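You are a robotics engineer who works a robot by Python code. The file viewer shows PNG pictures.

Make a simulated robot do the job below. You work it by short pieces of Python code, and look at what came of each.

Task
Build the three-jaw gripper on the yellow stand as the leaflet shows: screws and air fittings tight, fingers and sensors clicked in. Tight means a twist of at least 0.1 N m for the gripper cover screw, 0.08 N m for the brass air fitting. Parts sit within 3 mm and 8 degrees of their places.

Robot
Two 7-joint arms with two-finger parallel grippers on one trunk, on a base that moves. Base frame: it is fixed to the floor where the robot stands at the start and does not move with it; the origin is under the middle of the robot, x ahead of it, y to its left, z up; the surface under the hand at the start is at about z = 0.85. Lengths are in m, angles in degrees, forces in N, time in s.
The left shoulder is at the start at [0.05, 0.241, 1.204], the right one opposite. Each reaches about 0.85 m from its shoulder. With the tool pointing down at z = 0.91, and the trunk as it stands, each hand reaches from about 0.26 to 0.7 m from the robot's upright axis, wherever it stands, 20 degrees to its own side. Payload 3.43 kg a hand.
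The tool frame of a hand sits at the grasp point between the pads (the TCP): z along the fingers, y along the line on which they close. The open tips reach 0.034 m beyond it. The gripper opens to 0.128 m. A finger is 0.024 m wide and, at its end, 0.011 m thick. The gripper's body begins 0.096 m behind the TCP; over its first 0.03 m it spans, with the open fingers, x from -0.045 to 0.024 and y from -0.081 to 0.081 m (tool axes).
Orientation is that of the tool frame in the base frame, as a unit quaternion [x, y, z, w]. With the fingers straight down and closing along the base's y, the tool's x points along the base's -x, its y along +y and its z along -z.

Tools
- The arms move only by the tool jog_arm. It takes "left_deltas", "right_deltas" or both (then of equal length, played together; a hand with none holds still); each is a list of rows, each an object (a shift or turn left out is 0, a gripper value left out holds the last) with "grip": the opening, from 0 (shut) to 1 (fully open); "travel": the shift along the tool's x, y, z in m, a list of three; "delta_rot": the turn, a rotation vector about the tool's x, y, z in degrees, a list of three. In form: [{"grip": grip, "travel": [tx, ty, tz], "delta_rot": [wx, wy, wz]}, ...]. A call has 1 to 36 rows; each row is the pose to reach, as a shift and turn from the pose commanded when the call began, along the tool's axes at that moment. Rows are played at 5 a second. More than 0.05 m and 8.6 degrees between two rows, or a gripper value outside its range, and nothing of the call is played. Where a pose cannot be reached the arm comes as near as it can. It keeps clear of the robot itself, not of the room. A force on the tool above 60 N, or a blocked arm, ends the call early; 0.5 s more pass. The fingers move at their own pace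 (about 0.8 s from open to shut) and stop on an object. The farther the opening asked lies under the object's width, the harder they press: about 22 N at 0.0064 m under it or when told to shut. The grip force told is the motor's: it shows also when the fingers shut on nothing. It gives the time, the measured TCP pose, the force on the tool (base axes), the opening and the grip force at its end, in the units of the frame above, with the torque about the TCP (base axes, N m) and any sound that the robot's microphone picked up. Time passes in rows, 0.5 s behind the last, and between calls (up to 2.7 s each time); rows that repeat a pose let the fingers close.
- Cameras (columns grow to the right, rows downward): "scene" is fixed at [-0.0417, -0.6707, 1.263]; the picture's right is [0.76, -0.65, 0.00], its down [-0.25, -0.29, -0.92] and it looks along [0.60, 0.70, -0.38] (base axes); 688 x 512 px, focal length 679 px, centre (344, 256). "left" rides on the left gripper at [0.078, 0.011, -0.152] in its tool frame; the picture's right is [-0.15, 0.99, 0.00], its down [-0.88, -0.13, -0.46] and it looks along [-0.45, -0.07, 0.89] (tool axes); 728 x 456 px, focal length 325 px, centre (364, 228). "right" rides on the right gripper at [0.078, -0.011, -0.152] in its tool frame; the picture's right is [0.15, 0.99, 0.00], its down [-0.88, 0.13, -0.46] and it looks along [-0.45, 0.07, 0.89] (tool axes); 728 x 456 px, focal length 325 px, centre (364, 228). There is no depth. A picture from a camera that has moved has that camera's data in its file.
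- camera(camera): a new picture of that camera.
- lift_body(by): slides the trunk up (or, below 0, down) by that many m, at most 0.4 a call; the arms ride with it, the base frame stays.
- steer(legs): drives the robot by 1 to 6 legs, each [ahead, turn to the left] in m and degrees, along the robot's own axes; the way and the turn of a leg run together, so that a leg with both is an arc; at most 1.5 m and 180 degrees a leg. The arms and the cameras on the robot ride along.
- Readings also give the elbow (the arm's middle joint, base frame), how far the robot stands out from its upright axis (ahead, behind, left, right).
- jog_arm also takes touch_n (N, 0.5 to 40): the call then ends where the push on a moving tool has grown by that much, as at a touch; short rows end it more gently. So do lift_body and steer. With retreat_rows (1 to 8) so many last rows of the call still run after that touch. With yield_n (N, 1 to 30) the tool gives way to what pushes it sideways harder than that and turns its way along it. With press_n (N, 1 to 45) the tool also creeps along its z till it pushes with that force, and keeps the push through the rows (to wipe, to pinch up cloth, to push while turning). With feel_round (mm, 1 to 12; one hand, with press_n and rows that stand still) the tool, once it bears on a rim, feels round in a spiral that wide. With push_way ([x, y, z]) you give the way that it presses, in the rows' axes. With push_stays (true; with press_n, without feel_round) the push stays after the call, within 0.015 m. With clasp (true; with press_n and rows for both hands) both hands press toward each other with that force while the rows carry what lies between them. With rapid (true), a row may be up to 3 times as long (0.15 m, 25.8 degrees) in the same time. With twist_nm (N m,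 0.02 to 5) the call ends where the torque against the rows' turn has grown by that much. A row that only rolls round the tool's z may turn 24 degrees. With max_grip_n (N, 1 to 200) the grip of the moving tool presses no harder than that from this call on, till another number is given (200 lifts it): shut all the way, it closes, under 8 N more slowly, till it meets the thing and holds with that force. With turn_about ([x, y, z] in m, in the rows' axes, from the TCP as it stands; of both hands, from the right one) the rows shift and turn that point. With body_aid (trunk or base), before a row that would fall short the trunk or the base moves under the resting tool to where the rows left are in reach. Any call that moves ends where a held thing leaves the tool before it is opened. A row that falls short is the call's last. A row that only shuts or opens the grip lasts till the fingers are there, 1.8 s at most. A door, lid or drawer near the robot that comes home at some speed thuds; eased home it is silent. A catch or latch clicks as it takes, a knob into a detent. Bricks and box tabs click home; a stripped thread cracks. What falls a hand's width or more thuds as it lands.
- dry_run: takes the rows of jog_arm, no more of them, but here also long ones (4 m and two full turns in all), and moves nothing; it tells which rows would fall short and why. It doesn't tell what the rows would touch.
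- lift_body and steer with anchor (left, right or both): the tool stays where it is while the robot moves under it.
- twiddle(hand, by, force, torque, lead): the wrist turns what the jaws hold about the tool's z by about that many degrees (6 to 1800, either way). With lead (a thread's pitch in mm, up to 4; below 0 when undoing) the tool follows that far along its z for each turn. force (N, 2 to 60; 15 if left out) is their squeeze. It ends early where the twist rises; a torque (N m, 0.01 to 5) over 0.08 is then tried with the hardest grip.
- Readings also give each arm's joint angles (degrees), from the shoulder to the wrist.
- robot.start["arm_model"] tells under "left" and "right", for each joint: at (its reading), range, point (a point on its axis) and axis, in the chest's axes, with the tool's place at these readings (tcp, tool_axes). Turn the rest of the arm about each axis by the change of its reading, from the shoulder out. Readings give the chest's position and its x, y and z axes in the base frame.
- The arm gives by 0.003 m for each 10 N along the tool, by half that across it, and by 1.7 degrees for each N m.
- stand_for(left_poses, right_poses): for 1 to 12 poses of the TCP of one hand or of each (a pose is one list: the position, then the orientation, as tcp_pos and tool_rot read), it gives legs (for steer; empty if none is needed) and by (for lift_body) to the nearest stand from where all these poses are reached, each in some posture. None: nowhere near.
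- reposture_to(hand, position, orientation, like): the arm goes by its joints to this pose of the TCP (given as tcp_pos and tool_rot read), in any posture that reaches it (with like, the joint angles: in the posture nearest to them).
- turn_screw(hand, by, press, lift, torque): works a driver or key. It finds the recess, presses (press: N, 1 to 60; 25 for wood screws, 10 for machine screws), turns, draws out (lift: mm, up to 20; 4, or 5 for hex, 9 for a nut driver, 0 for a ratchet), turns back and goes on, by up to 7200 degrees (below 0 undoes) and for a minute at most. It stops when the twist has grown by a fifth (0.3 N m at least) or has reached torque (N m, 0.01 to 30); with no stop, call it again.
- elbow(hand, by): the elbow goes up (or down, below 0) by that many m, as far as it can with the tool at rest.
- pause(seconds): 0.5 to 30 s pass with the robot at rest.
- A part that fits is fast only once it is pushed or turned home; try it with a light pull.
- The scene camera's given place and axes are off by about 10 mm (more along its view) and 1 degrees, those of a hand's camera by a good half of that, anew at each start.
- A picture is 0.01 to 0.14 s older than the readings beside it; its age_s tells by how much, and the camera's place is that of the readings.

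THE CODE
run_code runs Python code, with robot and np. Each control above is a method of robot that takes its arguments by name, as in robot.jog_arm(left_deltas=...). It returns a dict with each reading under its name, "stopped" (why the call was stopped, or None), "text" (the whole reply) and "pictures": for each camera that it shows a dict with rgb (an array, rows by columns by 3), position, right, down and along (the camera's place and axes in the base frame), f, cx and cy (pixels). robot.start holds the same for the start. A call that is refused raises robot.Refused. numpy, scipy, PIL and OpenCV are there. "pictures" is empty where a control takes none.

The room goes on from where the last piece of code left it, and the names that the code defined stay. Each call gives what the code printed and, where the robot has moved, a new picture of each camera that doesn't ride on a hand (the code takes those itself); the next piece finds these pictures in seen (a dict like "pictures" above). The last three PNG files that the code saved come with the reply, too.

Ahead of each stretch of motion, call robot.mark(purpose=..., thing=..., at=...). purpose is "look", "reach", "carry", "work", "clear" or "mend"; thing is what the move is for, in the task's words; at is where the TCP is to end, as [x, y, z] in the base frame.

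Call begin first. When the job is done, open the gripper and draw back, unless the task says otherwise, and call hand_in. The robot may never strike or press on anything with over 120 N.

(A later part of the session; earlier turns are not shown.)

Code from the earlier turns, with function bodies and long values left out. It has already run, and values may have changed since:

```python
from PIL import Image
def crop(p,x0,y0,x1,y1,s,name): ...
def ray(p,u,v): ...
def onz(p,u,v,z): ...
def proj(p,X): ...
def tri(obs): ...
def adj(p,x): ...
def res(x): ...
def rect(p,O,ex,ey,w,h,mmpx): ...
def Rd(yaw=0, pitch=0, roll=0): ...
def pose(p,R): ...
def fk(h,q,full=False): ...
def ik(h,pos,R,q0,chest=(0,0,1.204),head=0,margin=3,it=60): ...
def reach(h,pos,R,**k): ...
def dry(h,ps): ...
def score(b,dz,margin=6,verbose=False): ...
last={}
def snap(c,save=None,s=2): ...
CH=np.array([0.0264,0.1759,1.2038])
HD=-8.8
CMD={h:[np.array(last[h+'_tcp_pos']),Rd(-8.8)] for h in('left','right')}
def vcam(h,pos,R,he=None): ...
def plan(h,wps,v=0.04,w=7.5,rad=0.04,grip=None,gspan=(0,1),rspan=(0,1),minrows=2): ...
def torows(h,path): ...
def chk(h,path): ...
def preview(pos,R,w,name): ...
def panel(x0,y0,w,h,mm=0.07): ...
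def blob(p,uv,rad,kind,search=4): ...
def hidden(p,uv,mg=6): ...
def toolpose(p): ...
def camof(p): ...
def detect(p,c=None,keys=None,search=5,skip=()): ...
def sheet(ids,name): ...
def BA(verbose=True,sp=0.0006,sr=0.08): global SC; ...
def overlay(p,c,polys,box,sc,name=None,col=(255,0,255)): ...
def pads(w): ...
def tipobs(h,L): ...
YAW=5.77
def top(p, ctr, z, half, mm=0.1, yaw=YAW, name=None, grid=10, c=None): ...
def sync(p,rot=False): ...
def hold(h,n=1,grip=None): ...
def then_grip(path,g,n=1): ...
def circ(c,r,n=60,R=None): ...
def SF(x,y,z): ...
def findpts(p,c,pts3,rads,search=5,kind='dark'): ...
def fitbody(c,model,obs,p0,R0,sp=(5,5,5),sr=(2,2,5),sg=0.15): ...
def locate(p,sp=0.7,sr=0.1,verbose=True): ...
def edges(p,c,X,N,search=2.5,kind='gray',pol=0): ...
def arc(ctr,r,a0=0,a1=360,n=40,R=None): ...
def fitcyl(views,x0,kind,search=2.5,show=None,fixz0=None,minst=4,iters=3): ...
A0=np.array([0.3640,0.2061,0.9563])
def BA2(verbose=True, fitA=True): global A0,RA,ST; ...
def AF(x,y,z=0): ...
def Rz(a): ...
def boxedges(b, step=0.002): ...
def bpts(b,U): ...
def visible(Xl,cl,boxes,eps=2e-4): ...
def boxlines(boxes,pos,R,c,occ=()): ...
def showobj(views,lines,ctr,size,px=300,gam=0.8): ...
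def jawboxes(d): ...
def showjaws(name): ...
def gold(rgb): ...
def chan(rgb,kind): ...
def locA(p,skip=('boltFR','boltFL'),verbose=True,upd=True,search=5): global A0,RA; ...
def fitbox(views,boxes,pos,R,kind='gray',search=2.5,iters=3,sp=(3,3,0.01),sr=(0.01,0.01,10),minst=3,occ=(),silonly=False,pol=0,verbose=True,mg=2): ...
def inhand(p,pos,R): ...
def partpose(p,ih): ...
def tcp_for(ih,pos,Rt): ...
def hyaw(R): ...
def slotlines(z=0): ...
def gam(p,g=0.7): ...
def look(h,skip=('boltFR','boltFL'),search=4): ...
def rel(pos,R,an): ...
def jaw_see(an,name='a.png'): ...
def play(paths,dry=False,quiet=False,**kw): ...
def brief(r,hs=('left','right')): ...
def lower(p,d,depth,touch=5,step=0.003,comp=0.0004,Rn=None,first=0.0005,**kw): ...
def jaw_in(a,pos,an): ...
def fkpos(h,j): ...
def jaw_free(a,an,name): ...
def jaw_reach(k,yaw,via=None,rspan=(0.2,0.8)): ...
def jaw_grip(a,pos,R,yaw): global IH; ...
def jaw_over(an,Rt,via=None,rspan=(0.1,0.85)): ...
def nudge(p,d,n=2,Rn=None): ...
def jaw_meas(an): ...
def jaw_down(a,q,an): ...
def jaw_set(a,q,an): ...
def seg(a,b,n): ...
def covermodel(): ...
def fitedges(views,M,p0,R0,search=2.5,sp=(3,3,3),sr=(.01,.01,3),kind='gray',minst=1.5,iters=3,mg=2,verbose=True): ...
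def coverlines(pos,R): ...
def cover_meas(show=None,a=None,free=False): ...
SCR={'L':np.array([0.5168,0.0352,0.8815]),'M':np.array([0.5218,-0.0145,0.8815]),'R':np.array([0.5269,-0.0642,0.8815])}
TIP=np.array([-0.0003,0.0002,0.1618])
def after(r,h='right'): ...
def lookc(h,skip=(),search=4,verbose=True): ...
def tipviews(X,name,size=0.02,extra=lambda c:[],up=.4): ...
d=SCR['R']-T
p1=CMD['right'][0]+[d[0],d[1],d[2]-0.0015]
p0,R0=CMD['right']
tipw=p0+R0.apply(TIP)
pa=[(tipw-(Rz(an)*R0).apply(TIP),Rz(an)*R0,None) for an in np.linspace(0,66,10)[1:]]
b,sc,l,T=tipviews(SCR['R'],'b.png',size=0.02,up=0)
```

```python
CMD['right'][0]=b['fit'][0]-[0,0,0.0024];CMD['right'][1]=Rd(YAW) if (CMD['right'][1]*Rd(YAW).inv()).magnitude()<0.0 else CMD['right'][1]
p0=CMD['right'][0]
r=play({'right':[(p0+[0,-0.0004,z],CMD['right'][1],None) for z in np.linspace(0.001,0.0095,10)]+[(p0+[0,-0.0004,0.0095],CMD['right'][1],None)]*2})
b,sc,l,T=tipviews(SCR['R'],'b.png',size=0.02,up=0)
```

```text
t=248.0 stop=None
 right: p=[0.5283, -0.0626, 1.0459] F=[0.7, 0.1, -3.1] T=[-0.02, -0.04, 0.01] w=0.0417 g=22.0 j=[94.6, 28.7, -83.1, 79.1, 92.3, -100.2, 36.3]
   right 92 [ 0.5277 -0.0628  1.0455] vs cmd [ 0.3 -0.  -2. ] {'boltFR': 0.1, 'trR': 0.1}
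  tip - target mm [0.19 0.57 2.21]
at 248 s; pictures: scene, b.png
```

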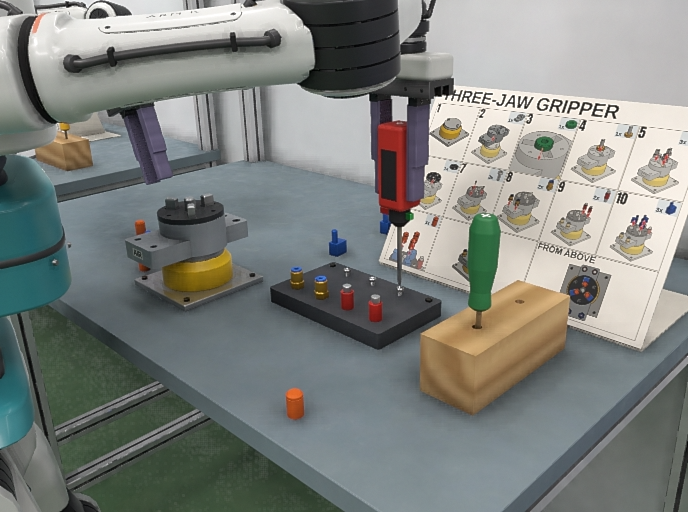

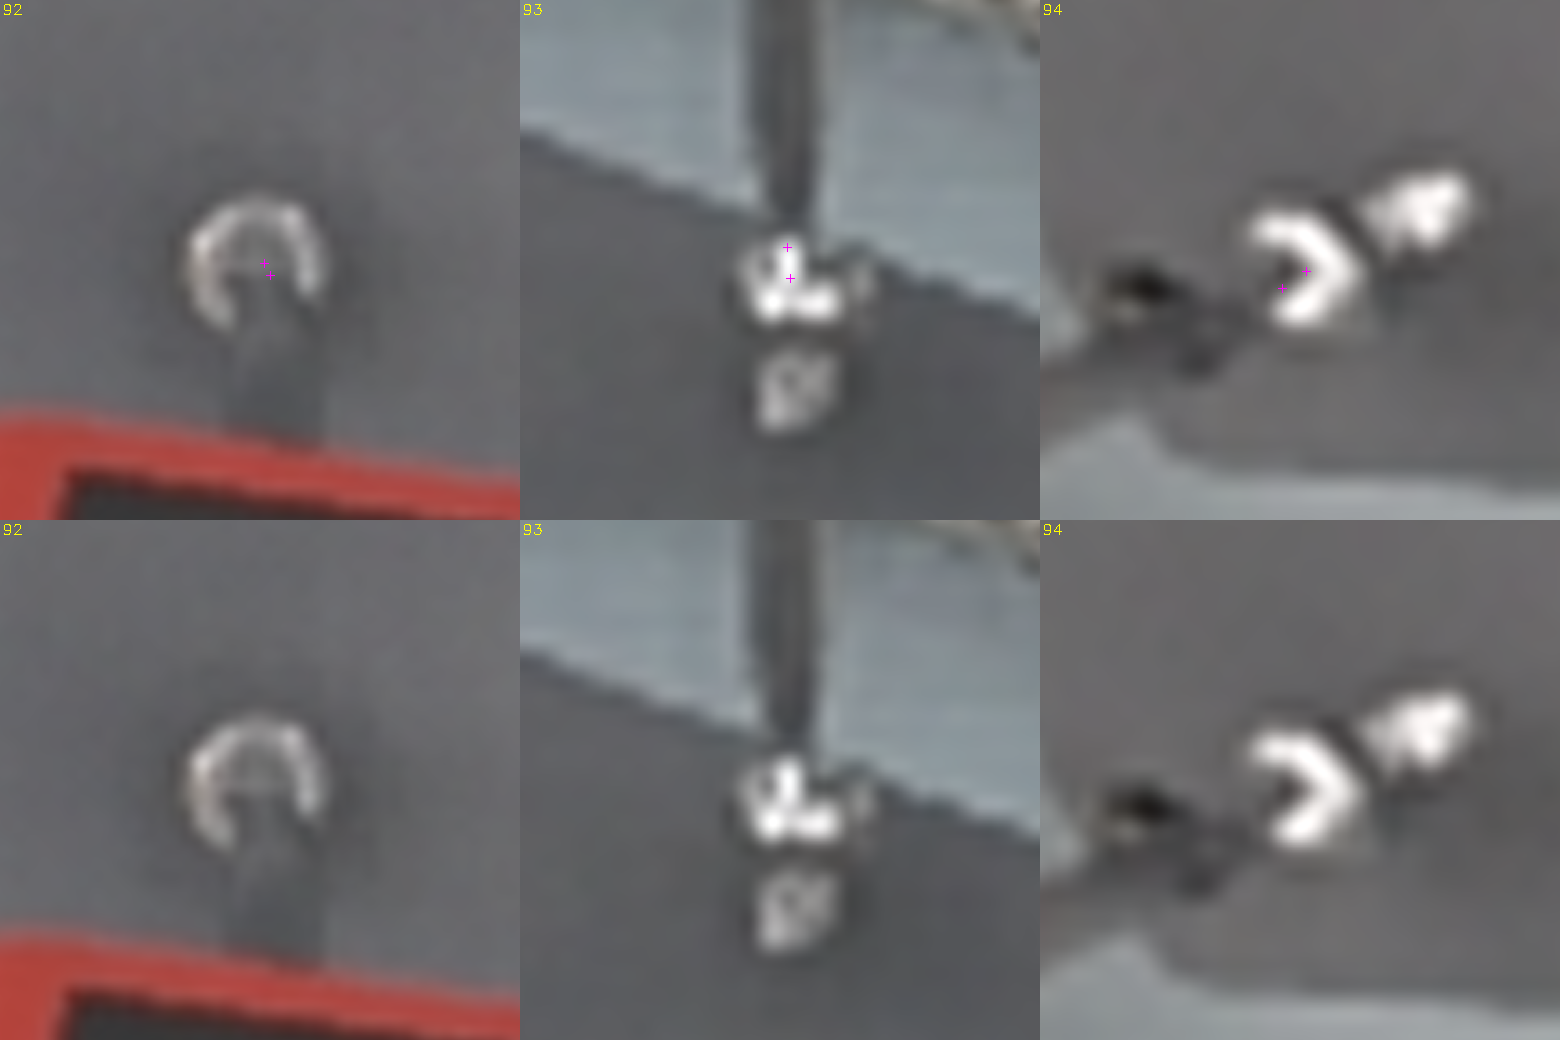

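```python
sync(b);p0=CMD['right'][0]+[-0.0002,-0.0005,0]
zs=[-0.003,-0.006,-0.0085,-0.0103,-0.0103,-0.0103]
r=play({'right':[(p0+[0,0,z],CMD['right'][1],None) for z in zs]})
print(r['text'][-400:])
b,sc,l,T=tipviews(SCR['R'],'a.png',size=0.02,up=0)
```

```text
t=249.3 stop=None
 right: p=[0.5272, -0.0613, 1.0403] F=[-0.4, -0.9, 7.4] T=[-0.06, 0.05, 0.02] w=0.0417 g=21.5 j=[94.0, 28.7, -83.2, 79.4, 91.7, -99.7, 36.4]
.4, 91.7, -99.7, 36.4]
right_elbow: [0.2961, -0.2473, 1.2275]
right joints allow a turn about the tool's z of: [130.0, -200.0]
trunk travel left (down, up): [-0.376, 0.025]
robot x, y, heading: [0.027, 0.177, -8.8]
stands out: [0.58, 0.28, 0.613, 0.439]
chest position: [0.0246, 0.1744, 1.205]
chest axes: [[0.9883, -0.1527, 0.0006], [0.1527, 0.9883, -0.0001], [-0.0006, 0.0002, 1.0]]
stops so far: 1
   right 95 [ 0.5276 -0.0622  1.0402] vs cmd [0.1 1.1 5. ] {'boltFR': 0.1, 'trR': 0.1}
  tip - target mm [ 0.1   0.78 -3.1 ]
at 250 s; pictures: scene, a.png
```

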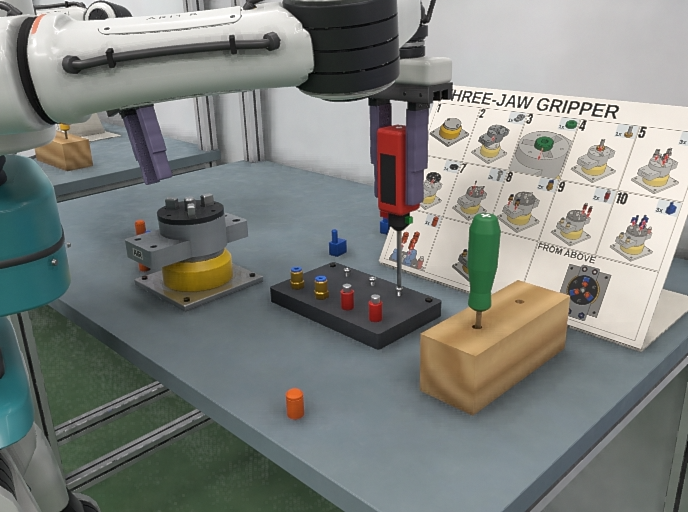

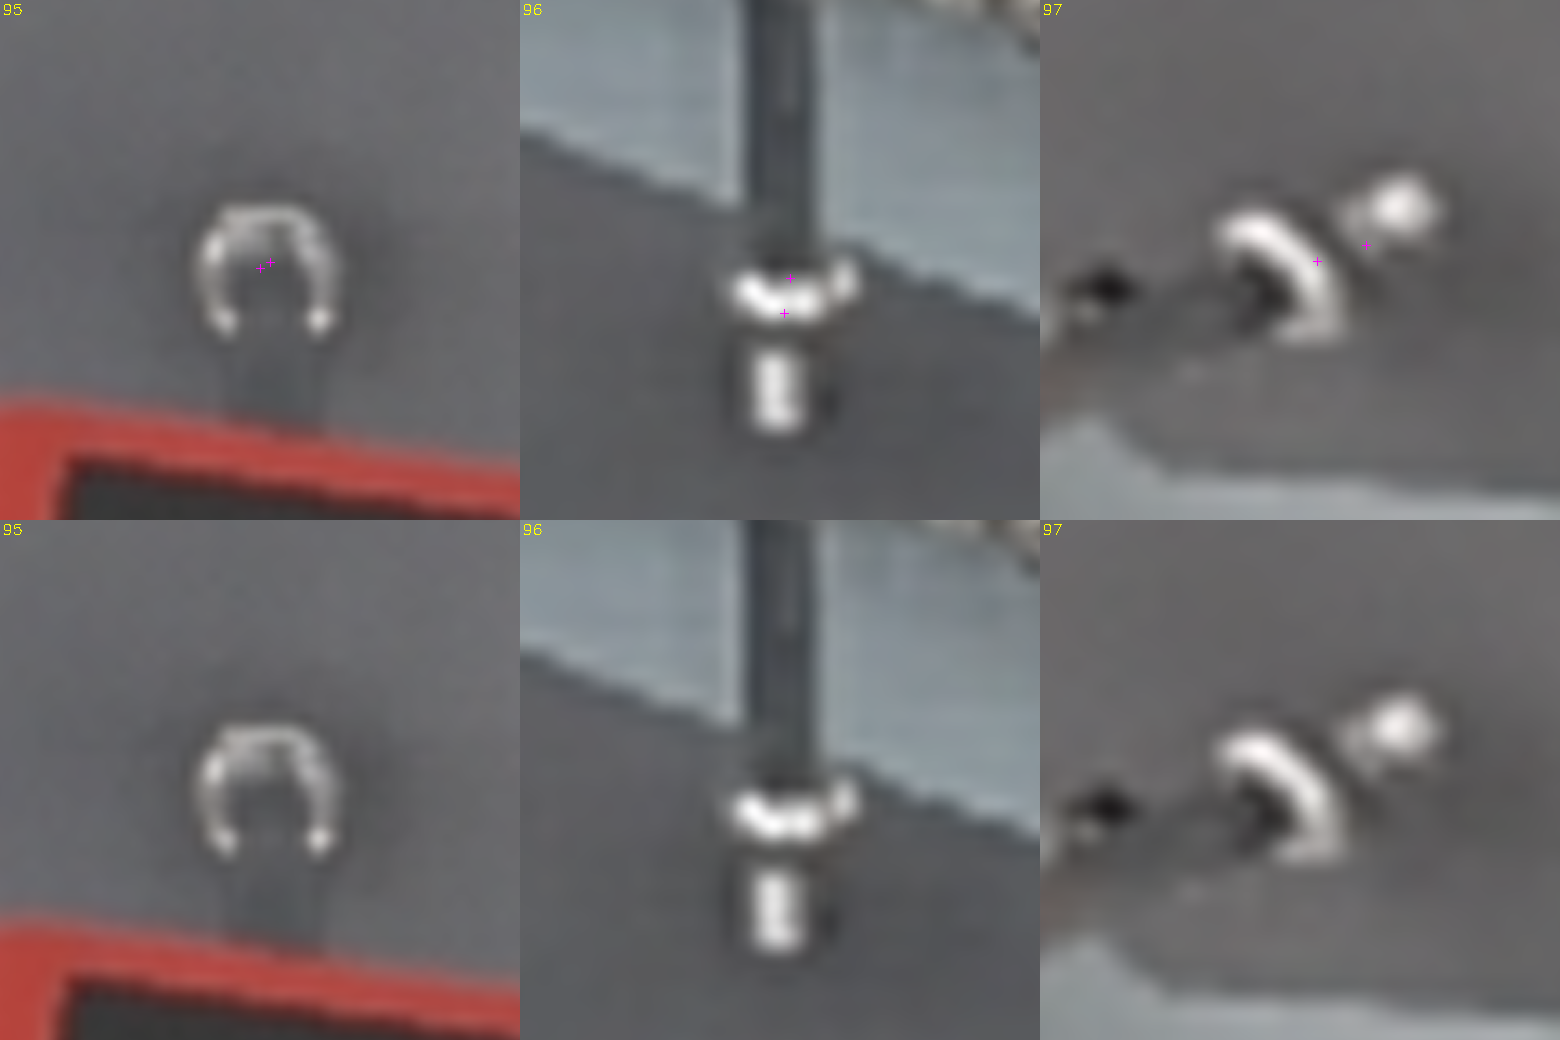

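```python
import inspect
b,sc,l,T=tipviews(SCR['R'],'a.png',size=0.02)
Image.fromarray(b['rgb']).resize((1456,912),Image.BICUBIC).save('b.png')
Image.fromarray(sc['rgb']).resize((1376,1024),Image.BICUBIC).save('c.png')
print(last['right_ft_force'],last['right_torque'],last['right_gripper_width'],last['right_finger_force'],last['right_joint angles'])
```

```text
right 98 [ 0.5276 -0.0621  1.0402] vs cmd [0.1 1.2 5. ] {'boltFR': 0.1, 'trR': 0.1}
  tip - target mm [ 0.19  0.81 -3.13]
[-0.4, -0.9, 7.4] [-0.06, 0.05, 0.02] 0.0417 21.5 [94.0, 28.7, -83.2, 79.4, 91.7, -99.7, 36.4]
at 252 s; pictures: a.png, b.png, c.png
```

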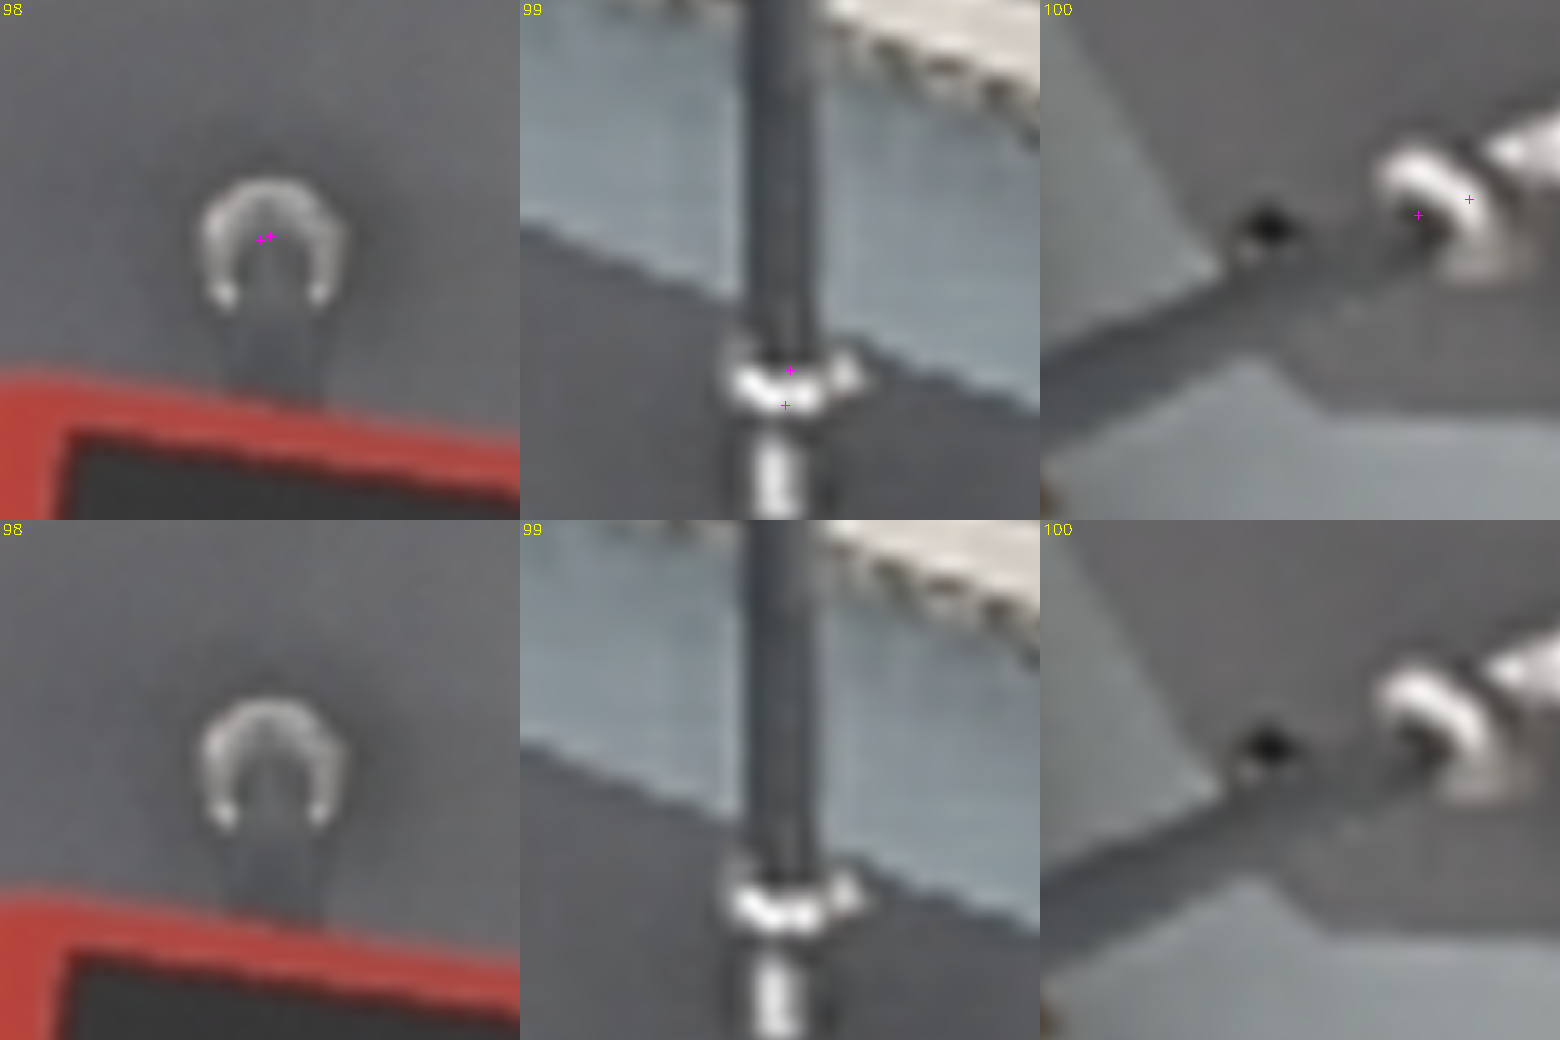

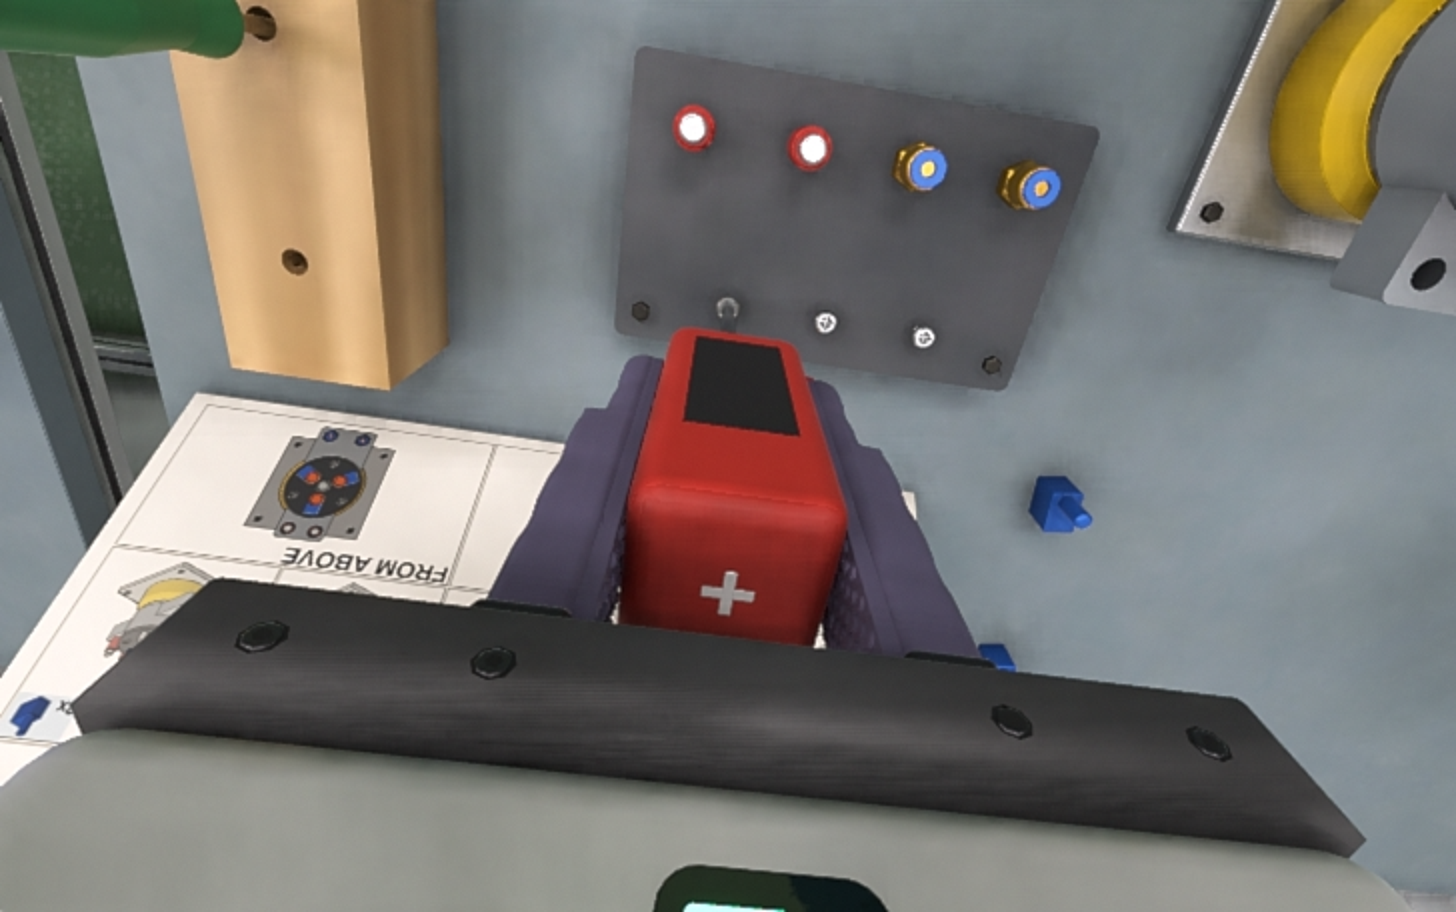

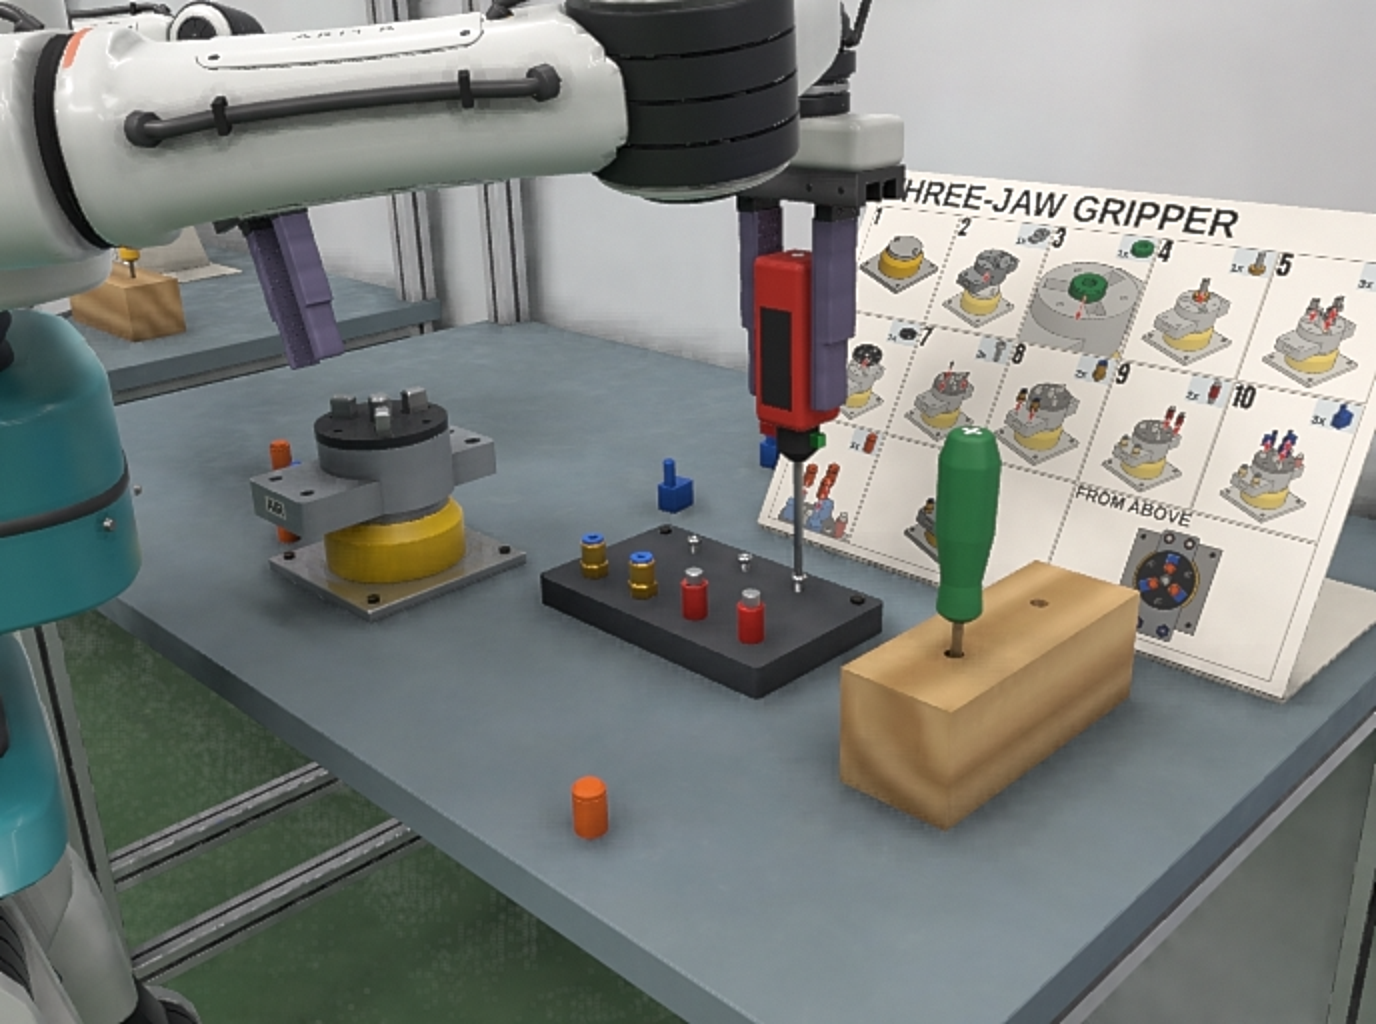

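```python
h='right'
p0=CMD[h][0].copy()
robot.mark(purpose='carry',thing='cover screw on the driver bit',at=list(p0+[0,0,0.016]))
r=play({h:[(p0+[0,0,z],CMD[h][1],None) for z in (0.002,0.004,0.006,0.008,0.011,0.014,0.016)]})
b,sc,l,T=tipviews(SCR['R'],'a.png',size=0.025)
```

```text
t=254.1 stop=None
 right: p=[0.527, -0.0645, 1.0522] F=[0.0, 0.6, -3.6] T=[-0.03, -0.01, -0.02] w=0.0417 g=22.1 j=[94.9, 28.8, -82.4, 79.1, 92.4, -101.0, 36.2]
   right 101 [ 0.5267 -0.0642  1.0514] vs cmd [-0.8 -0.8  0.2] {'boltFR': 0.1, 'trR': 0.1, 'AsR': 0.1}
  tip - target mm [-0.96 -0.76  8.08]
at 254 s; pictures: scene, a.png
```

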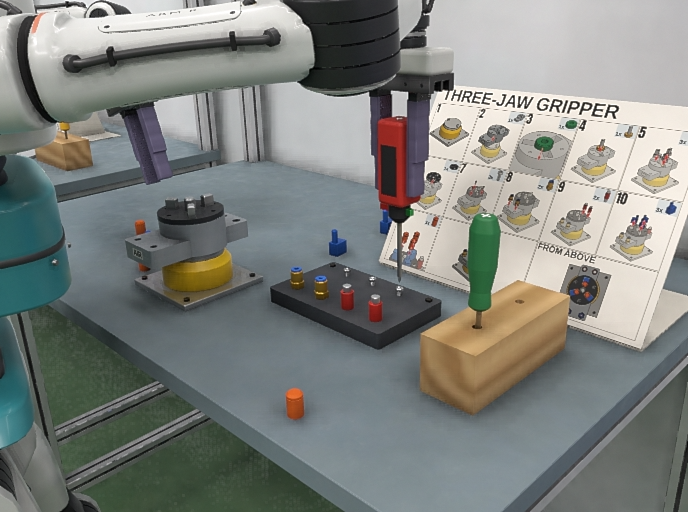

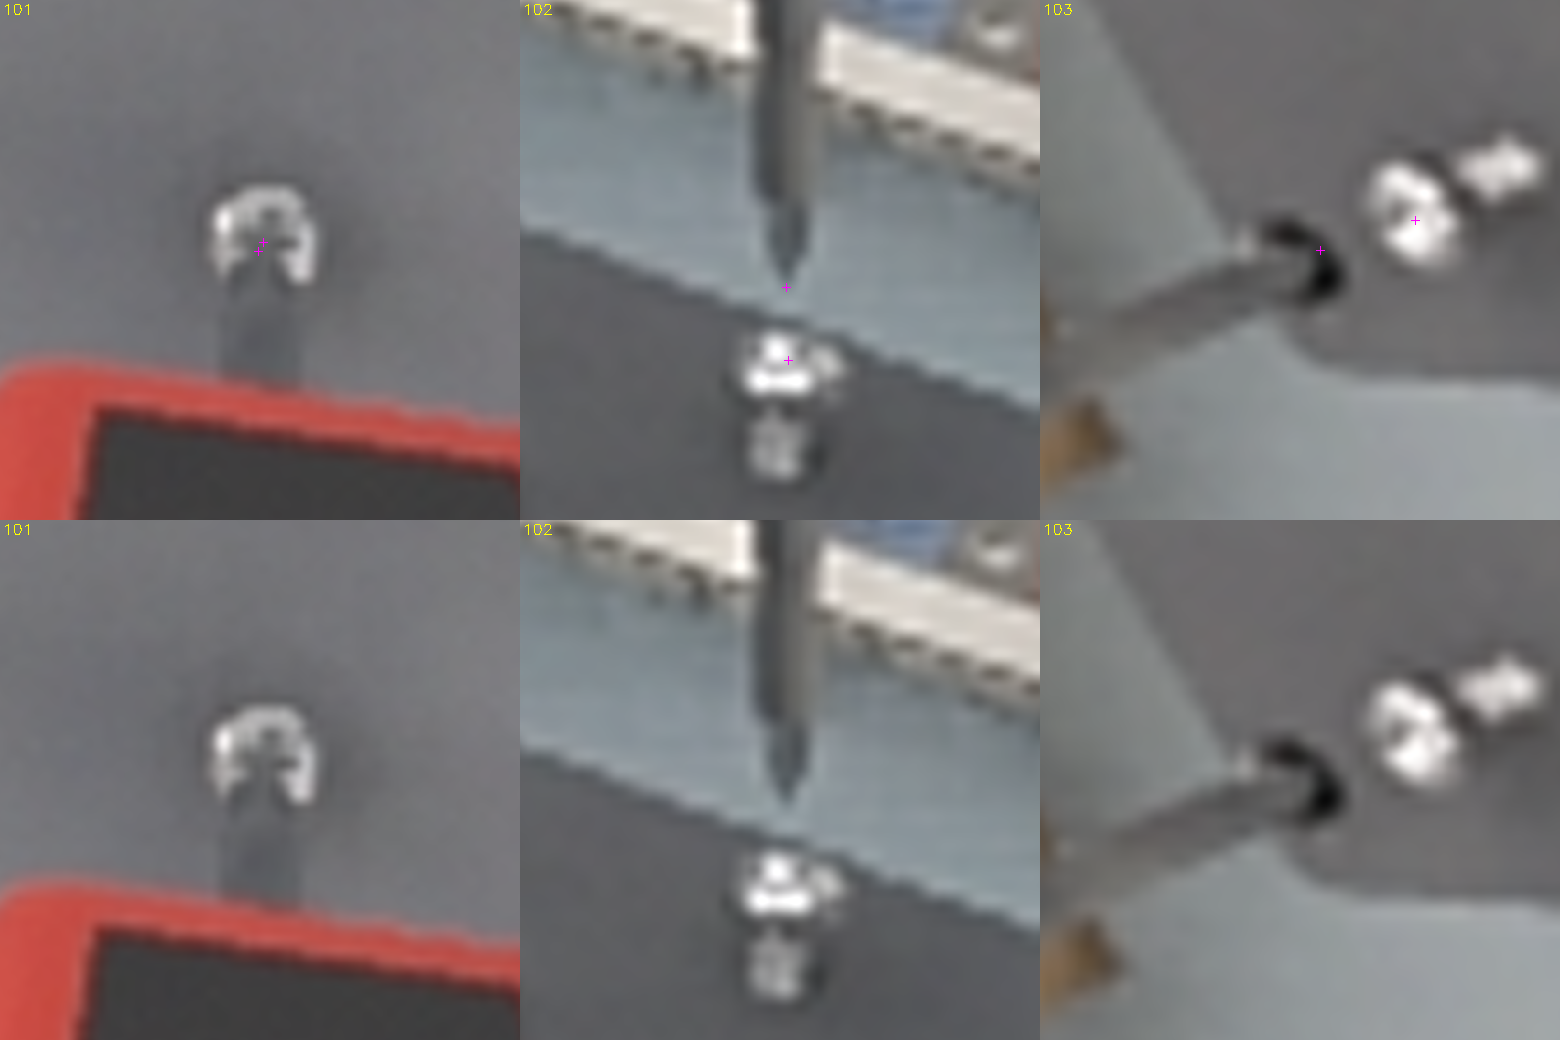

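```python
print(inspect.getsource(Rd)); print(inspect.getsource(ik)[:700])
sh=CH+Rz(HD).apply([0.05,0.2411,0]) ;print('shoulder',sh,CH,HD)
q0=np.array(last['left_joint angles'])
for k in 'LMR':
    X=SCR[k];az=np.degrees(np.arctan2(*(X-sh)[[1,0]]));print(k,'az',az,'dist',np.linalg.norm((X-sh)[:2]))
    for pit in (0,5,10,15,20,25):
        R=Rd(az,pit)
        out=[]
        for dz in (0,0.03):
            t=X+[0,0,-0.002+dz]-R.apply([0,0,0.030])
            q,e=ik('left',t,R,q0,chest=CH,head=HD);out.append((round(e*1000,1),np.round(q).tolist()))
        print('  ',pit,np.round(R.apply([0,0,1]),2),out)
```

```text
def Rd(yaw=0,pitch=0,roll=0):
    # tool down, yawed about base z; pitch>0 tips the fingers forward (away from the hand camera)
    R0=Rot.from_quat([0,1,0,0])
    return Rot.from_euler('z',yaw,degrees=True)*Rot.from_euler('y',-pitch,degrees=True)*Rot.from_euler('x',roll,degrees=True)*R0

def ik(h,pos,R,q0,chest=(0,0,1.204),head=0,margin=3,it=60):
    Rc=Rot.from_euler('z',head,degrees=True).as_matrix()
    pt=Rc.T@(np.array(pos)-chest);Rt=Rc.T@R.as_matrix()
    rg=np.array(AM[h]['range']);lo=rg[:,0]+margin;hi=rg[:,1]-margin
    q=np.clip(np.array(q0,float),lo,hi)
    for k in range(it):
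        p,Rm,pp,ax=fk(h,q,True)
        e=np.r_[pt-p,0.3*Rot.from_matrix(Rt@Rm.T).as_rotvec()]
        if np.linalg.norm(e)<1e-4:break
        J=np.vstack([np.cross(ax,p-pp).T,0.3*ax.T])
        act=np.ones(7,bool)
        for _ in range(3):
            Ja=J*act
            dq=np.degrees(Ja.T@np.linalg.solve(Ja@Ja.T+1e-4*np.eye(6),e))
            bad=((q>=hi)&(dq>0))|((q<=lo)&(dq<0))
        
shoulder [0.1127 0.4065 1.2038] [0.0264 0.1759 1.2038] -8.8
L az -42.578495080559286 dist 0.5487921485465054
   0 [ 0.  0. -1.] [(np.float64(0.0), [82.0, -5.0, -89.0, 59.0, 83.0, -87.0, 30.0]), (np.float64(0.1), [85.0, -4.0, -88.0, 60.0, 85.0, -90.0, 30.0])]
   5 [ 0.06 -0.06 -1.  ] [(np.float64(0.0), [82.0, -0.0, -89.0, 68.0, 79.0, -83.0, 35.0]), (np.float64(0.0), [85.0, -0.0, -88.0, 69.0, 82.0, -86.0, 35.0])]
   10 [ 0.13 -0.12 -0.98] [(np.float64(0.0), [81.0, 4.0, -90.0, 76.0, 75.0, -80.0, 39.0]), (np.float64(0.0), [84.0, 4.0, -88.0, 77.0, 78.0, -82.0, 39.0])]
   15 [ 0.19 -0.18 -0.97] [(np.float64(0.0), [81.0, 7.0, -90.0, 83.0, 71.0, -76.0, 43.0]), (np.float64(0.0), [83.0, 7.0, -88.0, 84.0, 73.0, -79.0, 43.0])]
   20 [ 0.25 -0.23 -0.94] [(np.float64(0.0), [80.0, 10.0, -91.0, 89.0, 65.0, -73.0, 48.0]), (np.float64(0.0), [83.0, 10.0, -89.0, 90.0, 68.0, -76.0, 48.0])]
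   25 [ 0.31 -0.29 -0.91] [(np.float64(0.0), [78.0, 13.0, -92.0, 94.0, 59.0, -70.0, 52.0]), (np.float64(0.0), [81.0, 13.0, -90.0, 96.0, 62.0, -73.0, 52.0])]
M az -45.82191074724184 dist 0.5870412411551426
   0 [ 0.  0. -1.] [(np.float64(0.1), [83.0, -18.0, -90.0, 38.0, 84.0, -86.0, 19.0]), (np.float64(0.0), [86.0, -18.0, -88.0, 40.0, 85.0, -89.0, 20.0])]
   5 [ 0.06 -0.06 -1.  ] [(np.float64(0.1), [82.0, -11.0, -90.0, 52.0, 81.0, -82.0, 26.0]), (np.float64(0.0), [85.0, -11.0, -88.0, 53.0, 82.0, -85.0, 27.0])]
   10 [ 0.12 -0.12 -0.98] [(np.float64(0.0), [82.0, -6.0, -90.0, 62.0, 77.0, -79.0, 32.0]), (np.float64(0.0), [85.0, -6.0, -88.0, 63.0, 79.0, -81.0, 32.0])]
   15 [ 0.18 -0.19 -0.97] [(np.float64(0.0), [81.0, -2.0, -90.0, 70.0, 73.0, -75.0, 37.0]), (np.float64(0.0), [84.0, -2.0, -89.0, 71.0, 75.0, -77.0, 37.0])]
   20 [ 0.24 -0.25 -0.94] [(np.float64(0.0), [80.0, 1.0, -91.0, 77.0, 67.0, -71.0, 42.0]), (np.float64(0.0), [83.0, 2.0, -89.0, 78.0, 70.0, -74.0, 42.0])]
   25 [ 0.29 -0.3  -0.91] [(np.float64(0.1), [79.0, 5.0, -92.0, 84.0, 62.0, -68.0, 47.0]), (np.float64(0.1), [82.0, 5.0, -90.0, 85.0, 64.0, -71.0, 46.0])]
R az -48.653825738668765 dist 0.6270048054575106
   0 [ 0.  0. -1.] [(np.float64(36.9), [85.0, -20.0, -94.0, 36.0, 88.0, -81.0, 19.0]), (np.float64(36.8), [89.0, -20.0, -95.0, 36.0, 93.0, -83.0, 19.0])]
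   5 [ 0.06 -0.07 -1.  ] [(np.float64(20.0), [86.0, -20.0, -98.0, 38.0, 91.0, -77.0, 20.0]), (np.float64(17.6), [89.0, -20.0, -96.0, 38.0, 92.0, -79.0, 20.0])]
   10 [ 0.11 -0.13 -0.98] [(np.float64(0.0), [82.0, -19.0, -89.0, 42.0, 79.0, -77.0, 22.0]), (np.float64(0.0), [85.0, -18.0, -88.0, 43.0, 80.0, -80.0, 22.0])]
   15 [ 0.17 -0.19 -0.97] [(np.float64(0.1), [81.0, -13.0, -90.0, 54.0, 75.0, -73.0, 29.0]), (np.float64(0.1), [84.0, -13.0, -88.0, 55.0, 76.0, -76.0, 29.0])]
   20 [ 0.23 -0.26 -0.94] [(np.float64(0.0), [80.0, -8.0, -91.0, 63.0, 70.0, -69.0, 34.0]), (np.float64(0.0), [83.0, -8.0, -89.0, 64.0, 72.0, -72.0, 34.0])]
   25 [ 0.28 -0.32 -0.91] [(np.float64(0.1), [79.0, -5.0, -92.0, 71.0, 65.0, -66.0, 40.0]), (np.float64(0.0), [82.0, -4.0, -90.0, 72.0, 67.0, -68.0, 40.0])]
at 254 s; pictures: none, as the robot has not moved
```

```python
HOLE={a:AF(36*np.cos(np.radians(a)),36*np.sin(np.radians(a)),7.3) for a in (60,180,300)}
G=np.array([0.003,0,0.0295]);PIT=15
def fingerpts(w):
    P=[]
    for z in np.linspace(0.034,0.005,30):
        th=0.011+(0.034-z)*0.15
        for sg in(-1,1):
            for x in np.linspace(-.012,.012,13):
                for y in np.linspace(w/2,w/2+th,6):P.append((x,sg*y,z))
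    return np.array(P)
FP=fingerpts(0.018)
def clear_cover(a,yaw,hz=0.009):
    R=Rd(yaw,PIT);H=HOLE[a]+[0,0,hz];P=H+R.apply(FP-G);Pl=RA.inv().apply(P-A0)*1000;best=99
    for an,r in((0,29),(120,29.7),(240,30.2)):
        q=Rz(-an).apply(Pl)-[r,0,11];d=np.maximum(np.abs(q)-[7.5,4.8,11.5],0);best=min(best,np.linalg.norm(d,axis=1).min())
    return round(best,1),round(Pl[:,2].min()-7.3,1)
for a in HOLE:print(a,{y:clear_cover(a,y)[0] for y in range(-120,61,15)},clear_cover(a,0)[1])
for k,y in(('L',-20),('M',-35),('R',-49)):
    R=Rd(y,PIT);t=np.r_[SCR[k][:2],0.8793]-R.apply(G);print(k,t,ik('left',t,R,q0,chest=CH,head=HD))
for a,y in((60,30),(60,-90),(180,-10),(300,-50)):
    R=Rd(y,PIT);t=HOLE[a]+[0,0,.009]-R.apply(G);print(a,y,t,ik('left',t,R,q0,chest=CH,head=HD))
```

```text
60 {-120: np.float64(2.0), -105: np.float64(1.6), -90: np.float64(2.7), -75: np.float64(4.7), -60: np.float64(5.0), -45: np.float64(2.9), -30: np.float64(2.7), -15: np.float64(1.8), 0: np.float64(4.0), 15: np.float64(5.0), 30: np.float64(3.7), 45: np.float64(2.3), 60: np.float64(4.4)} 2.3
180 {-120: np.float64(5.2), -105: np.float64(3.4), -90: np.float64(1.6), -75: np.float64(2.5), -60: np.float64(3.3), -45: np.float64(5.1), -30: np.float64(4.5), -15: np.float64(2.1), 0: np.float64(2.0), 15: np.float64(1.6), 30: np.float64(3.0), 45: np.float64(4.9), 60: np.float64(5.0)} 2.3
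300 {-120: np.float64(4.0), -105: np.float64(5.3), -90: np.float64(4.1), -75: np.float64(2.3), -60: np.float64(4.4), -45: np.float64(3.8), -30: np.float64(2.0), -15: np.float64(4.1), 0: np.float64(5.0), 15: np.float64(3.4), 30: np.float64(1.5), 45: np.float64(2.8), 60: np.float64(3.3)} 2.3
L [0.5123 0.0368 0.9086] (array([ 81.136 ,   2.8871, -91.1076,  79.962 ,  67.667 , -81.0348,  67.6443]), np.float64(1.419530383317572e-06))
M [ 0.5179 -0.0118  0.9086] (array([ 81.2598,  -4.3502, -90.8175,  68.5328,  70.71  , -76.571 ,  48.6222]), np.float64(5.104819840140872e-05))
R [ 0.5238 -0.0606  0.9086] (array([ 81.0841, -13.7343, -89.8994,  52.3607,  74.9277, -73.0676,  27.3623]), np.float64(1.7149573708214537e-06))
60 30 [0.3738 0.2365 1.005 ] (array([  89.1228,   28.2385,  -82.7307,  130.7995,   84.1774, -107.297 ,  139.5506]), np.float64(3.7361356117559323e-07))
60 -90 [0.3779 0.2436 1.005 ] (array([ 83.3587,  51.0044, -76.2177, 131.8512,  92.7916, -84.195 ,  -0.6432]), np.float64(9.454366584357826e-06))
180 -10 [0.3227 0.2032 1.005 ] (array([  90.1382,   24.388 ,  -82.7156,  140.1343,   81.8768, -100.6938,  112.927 ]), np.float64(2.876898003271524e-05))
300 -50 [0.3812 0.1805 1.005 ] (array([ 87.0473,  33.7196, -80.6858, 130.394 ,  80.7785, -88.8237,  54.797 ]), np.float64(3.7100948865496775e-05))
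at 254 s; pictures: none, as the robot has not moved
```

```python
def dr(h,poses):
    rows=torows(h,[(p,R,None) for p,R in poses]);r=robot.dry_run(**{h+'_deltas':rows});print(r['text'][:900]);return r
def spose(k,y,dz=0): R=Rd(y,PIT);return np.r_[SCR[k][:2],0.8793+dz]-R.apply(G),R
def hpose(a,y,dz=0.009): R=Rd(y,PIT);return HOLE[a]+[0,0,dz]-R.apply(G),R
dr('left',[spose('L',-42,.06),spose('L',-42),spose('L',-42,.13),hpose(180,-40,.04),hpose(180,-40),hpose(180,-40,.04),spose('M',-46,.1),spose('M',-46),spose('M',-46,.13),hpose(60,-65,.04),hpose(60,-65),hpose(60,-65,.04),spose('R',-49,.1),spose('R',-49),spose('R',-49,.13),hpose(300,-58,.04),hpose(300,-58)]);
for a,y in((60,-65),(180,-40),(300,-58)):print(a,ik('left',*hpose(a,y),q0,chest=CH,head=HD))
```

```text
left hand would fall short: row 8, 9, 13, 14, 15 (row 8: the arm would meet the other arm; short by 0.102 m and 0.0 degrees; another posture of the arm reaches the last pose; with body_aid the robot looks for a place from which the rows are in reach)
60 (array([ 84.3156,  49.8718, -77.0136, 136.7117,  86.1981, -85.6182,  30.2253]), np.float64(1.2937697487406793e-05))
180 (array([ 89.1142,  32.1854, -81.3127, 141.    ,  82.0577, -92.6949,  76.8345]), np.float64(0.007231024320872684))
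300 (array([ 86.5135,  35.1103, -80.1436, 129.8245,  82.1845, -87.2551,  44.9827]), np.float64(2.1115954325920968e-05))
at 254 s; pictures: scene
```

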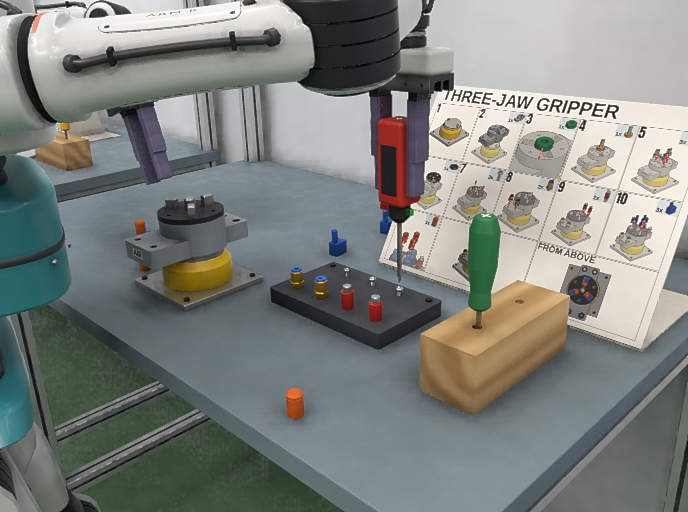

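```python
G0=np.array([0,0,0.0297])
RL=Rd(-8)
tL=np.r_[SCR['L'][:2],0.8793]-RL.apply(G0)
robot.mark(purpose='reach',thing='cover screw',at=list(tL))
pr=plan('right',[CMD['right'][0]+[0,0,0.06],(np.array([0.54,-0.225,1.13]),Rd(5.8))],v=0.035)
pl=plan('left',[np.array([0.47,0.25,1.04]),tL+[0,0,0.09],(tL+[0,0,0.014],RL)],v=0.035,rad=0.06,grip=0.024/0.128)
print(len(pr),len(pl));chk('left',pl)
r=play({'left':pl,'right':pr},dry=True)
if 'short' not in r['text']:
    r=play({'left':pl,'right':pr})
    l=lookc('left');b=lookc('right');sc=snap('scene')
    Image.fromarray(l['rgb']).resize((1456,912),Image.BICUBIC).save('b.png')
    X=SCR['L']
    Image.fromarray(np.vstack([showobj([l,sc,b],f,X,0.025,px=520) for f in(lambda c:[circ(X-[0,0,.002],.005),l['fit'][0]+l['fit'][1].apply(G0)],lambda c:[])])).save('a.png')
```

```text
8 17
ik worst mm 0.0 min [ 80.  -5. -90.  59.  85. -92.  57.] max [ 91.  87. -74. 131. 103. -77.  77.] end [ 85.  -5. -90.  59.  85. -87.  65.]
17 rows: every row is in reach
t=258.0 stop=None
 left: p=[0.5173, 0.0348, 0.9238] F=[0.0, 0.4, -0.3] T=[-0.01, 0.02, 0.0] w=0.0241 g=0.1 j=[84.8, -4.5, -91.5, 59.1, 86.0, -86.2, 64.6]
 right: p=[0.5395, -0.225, 1.1293] F=[0.6, -0.1, -3.1] T=[0.03, 0.02, 0.01] w=0.0417 g=21.9 j=[104.6, 37.3, -85.3, 60.8, 93.4, -107.6, 9.8]
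   left 104 [0.5177 0.0338 0.9243] vs cmd [ 0.9 -1.4  1.3] {'trR': 0.1}
   right 105 [ 0.5406 -0.224   1.129 ] vs cmd [ 0.6  1.  -1. ] {'boltFR': 0.0, 'trR': 0.0}
at 258 s; pictures: scene, b.png, a.png
```

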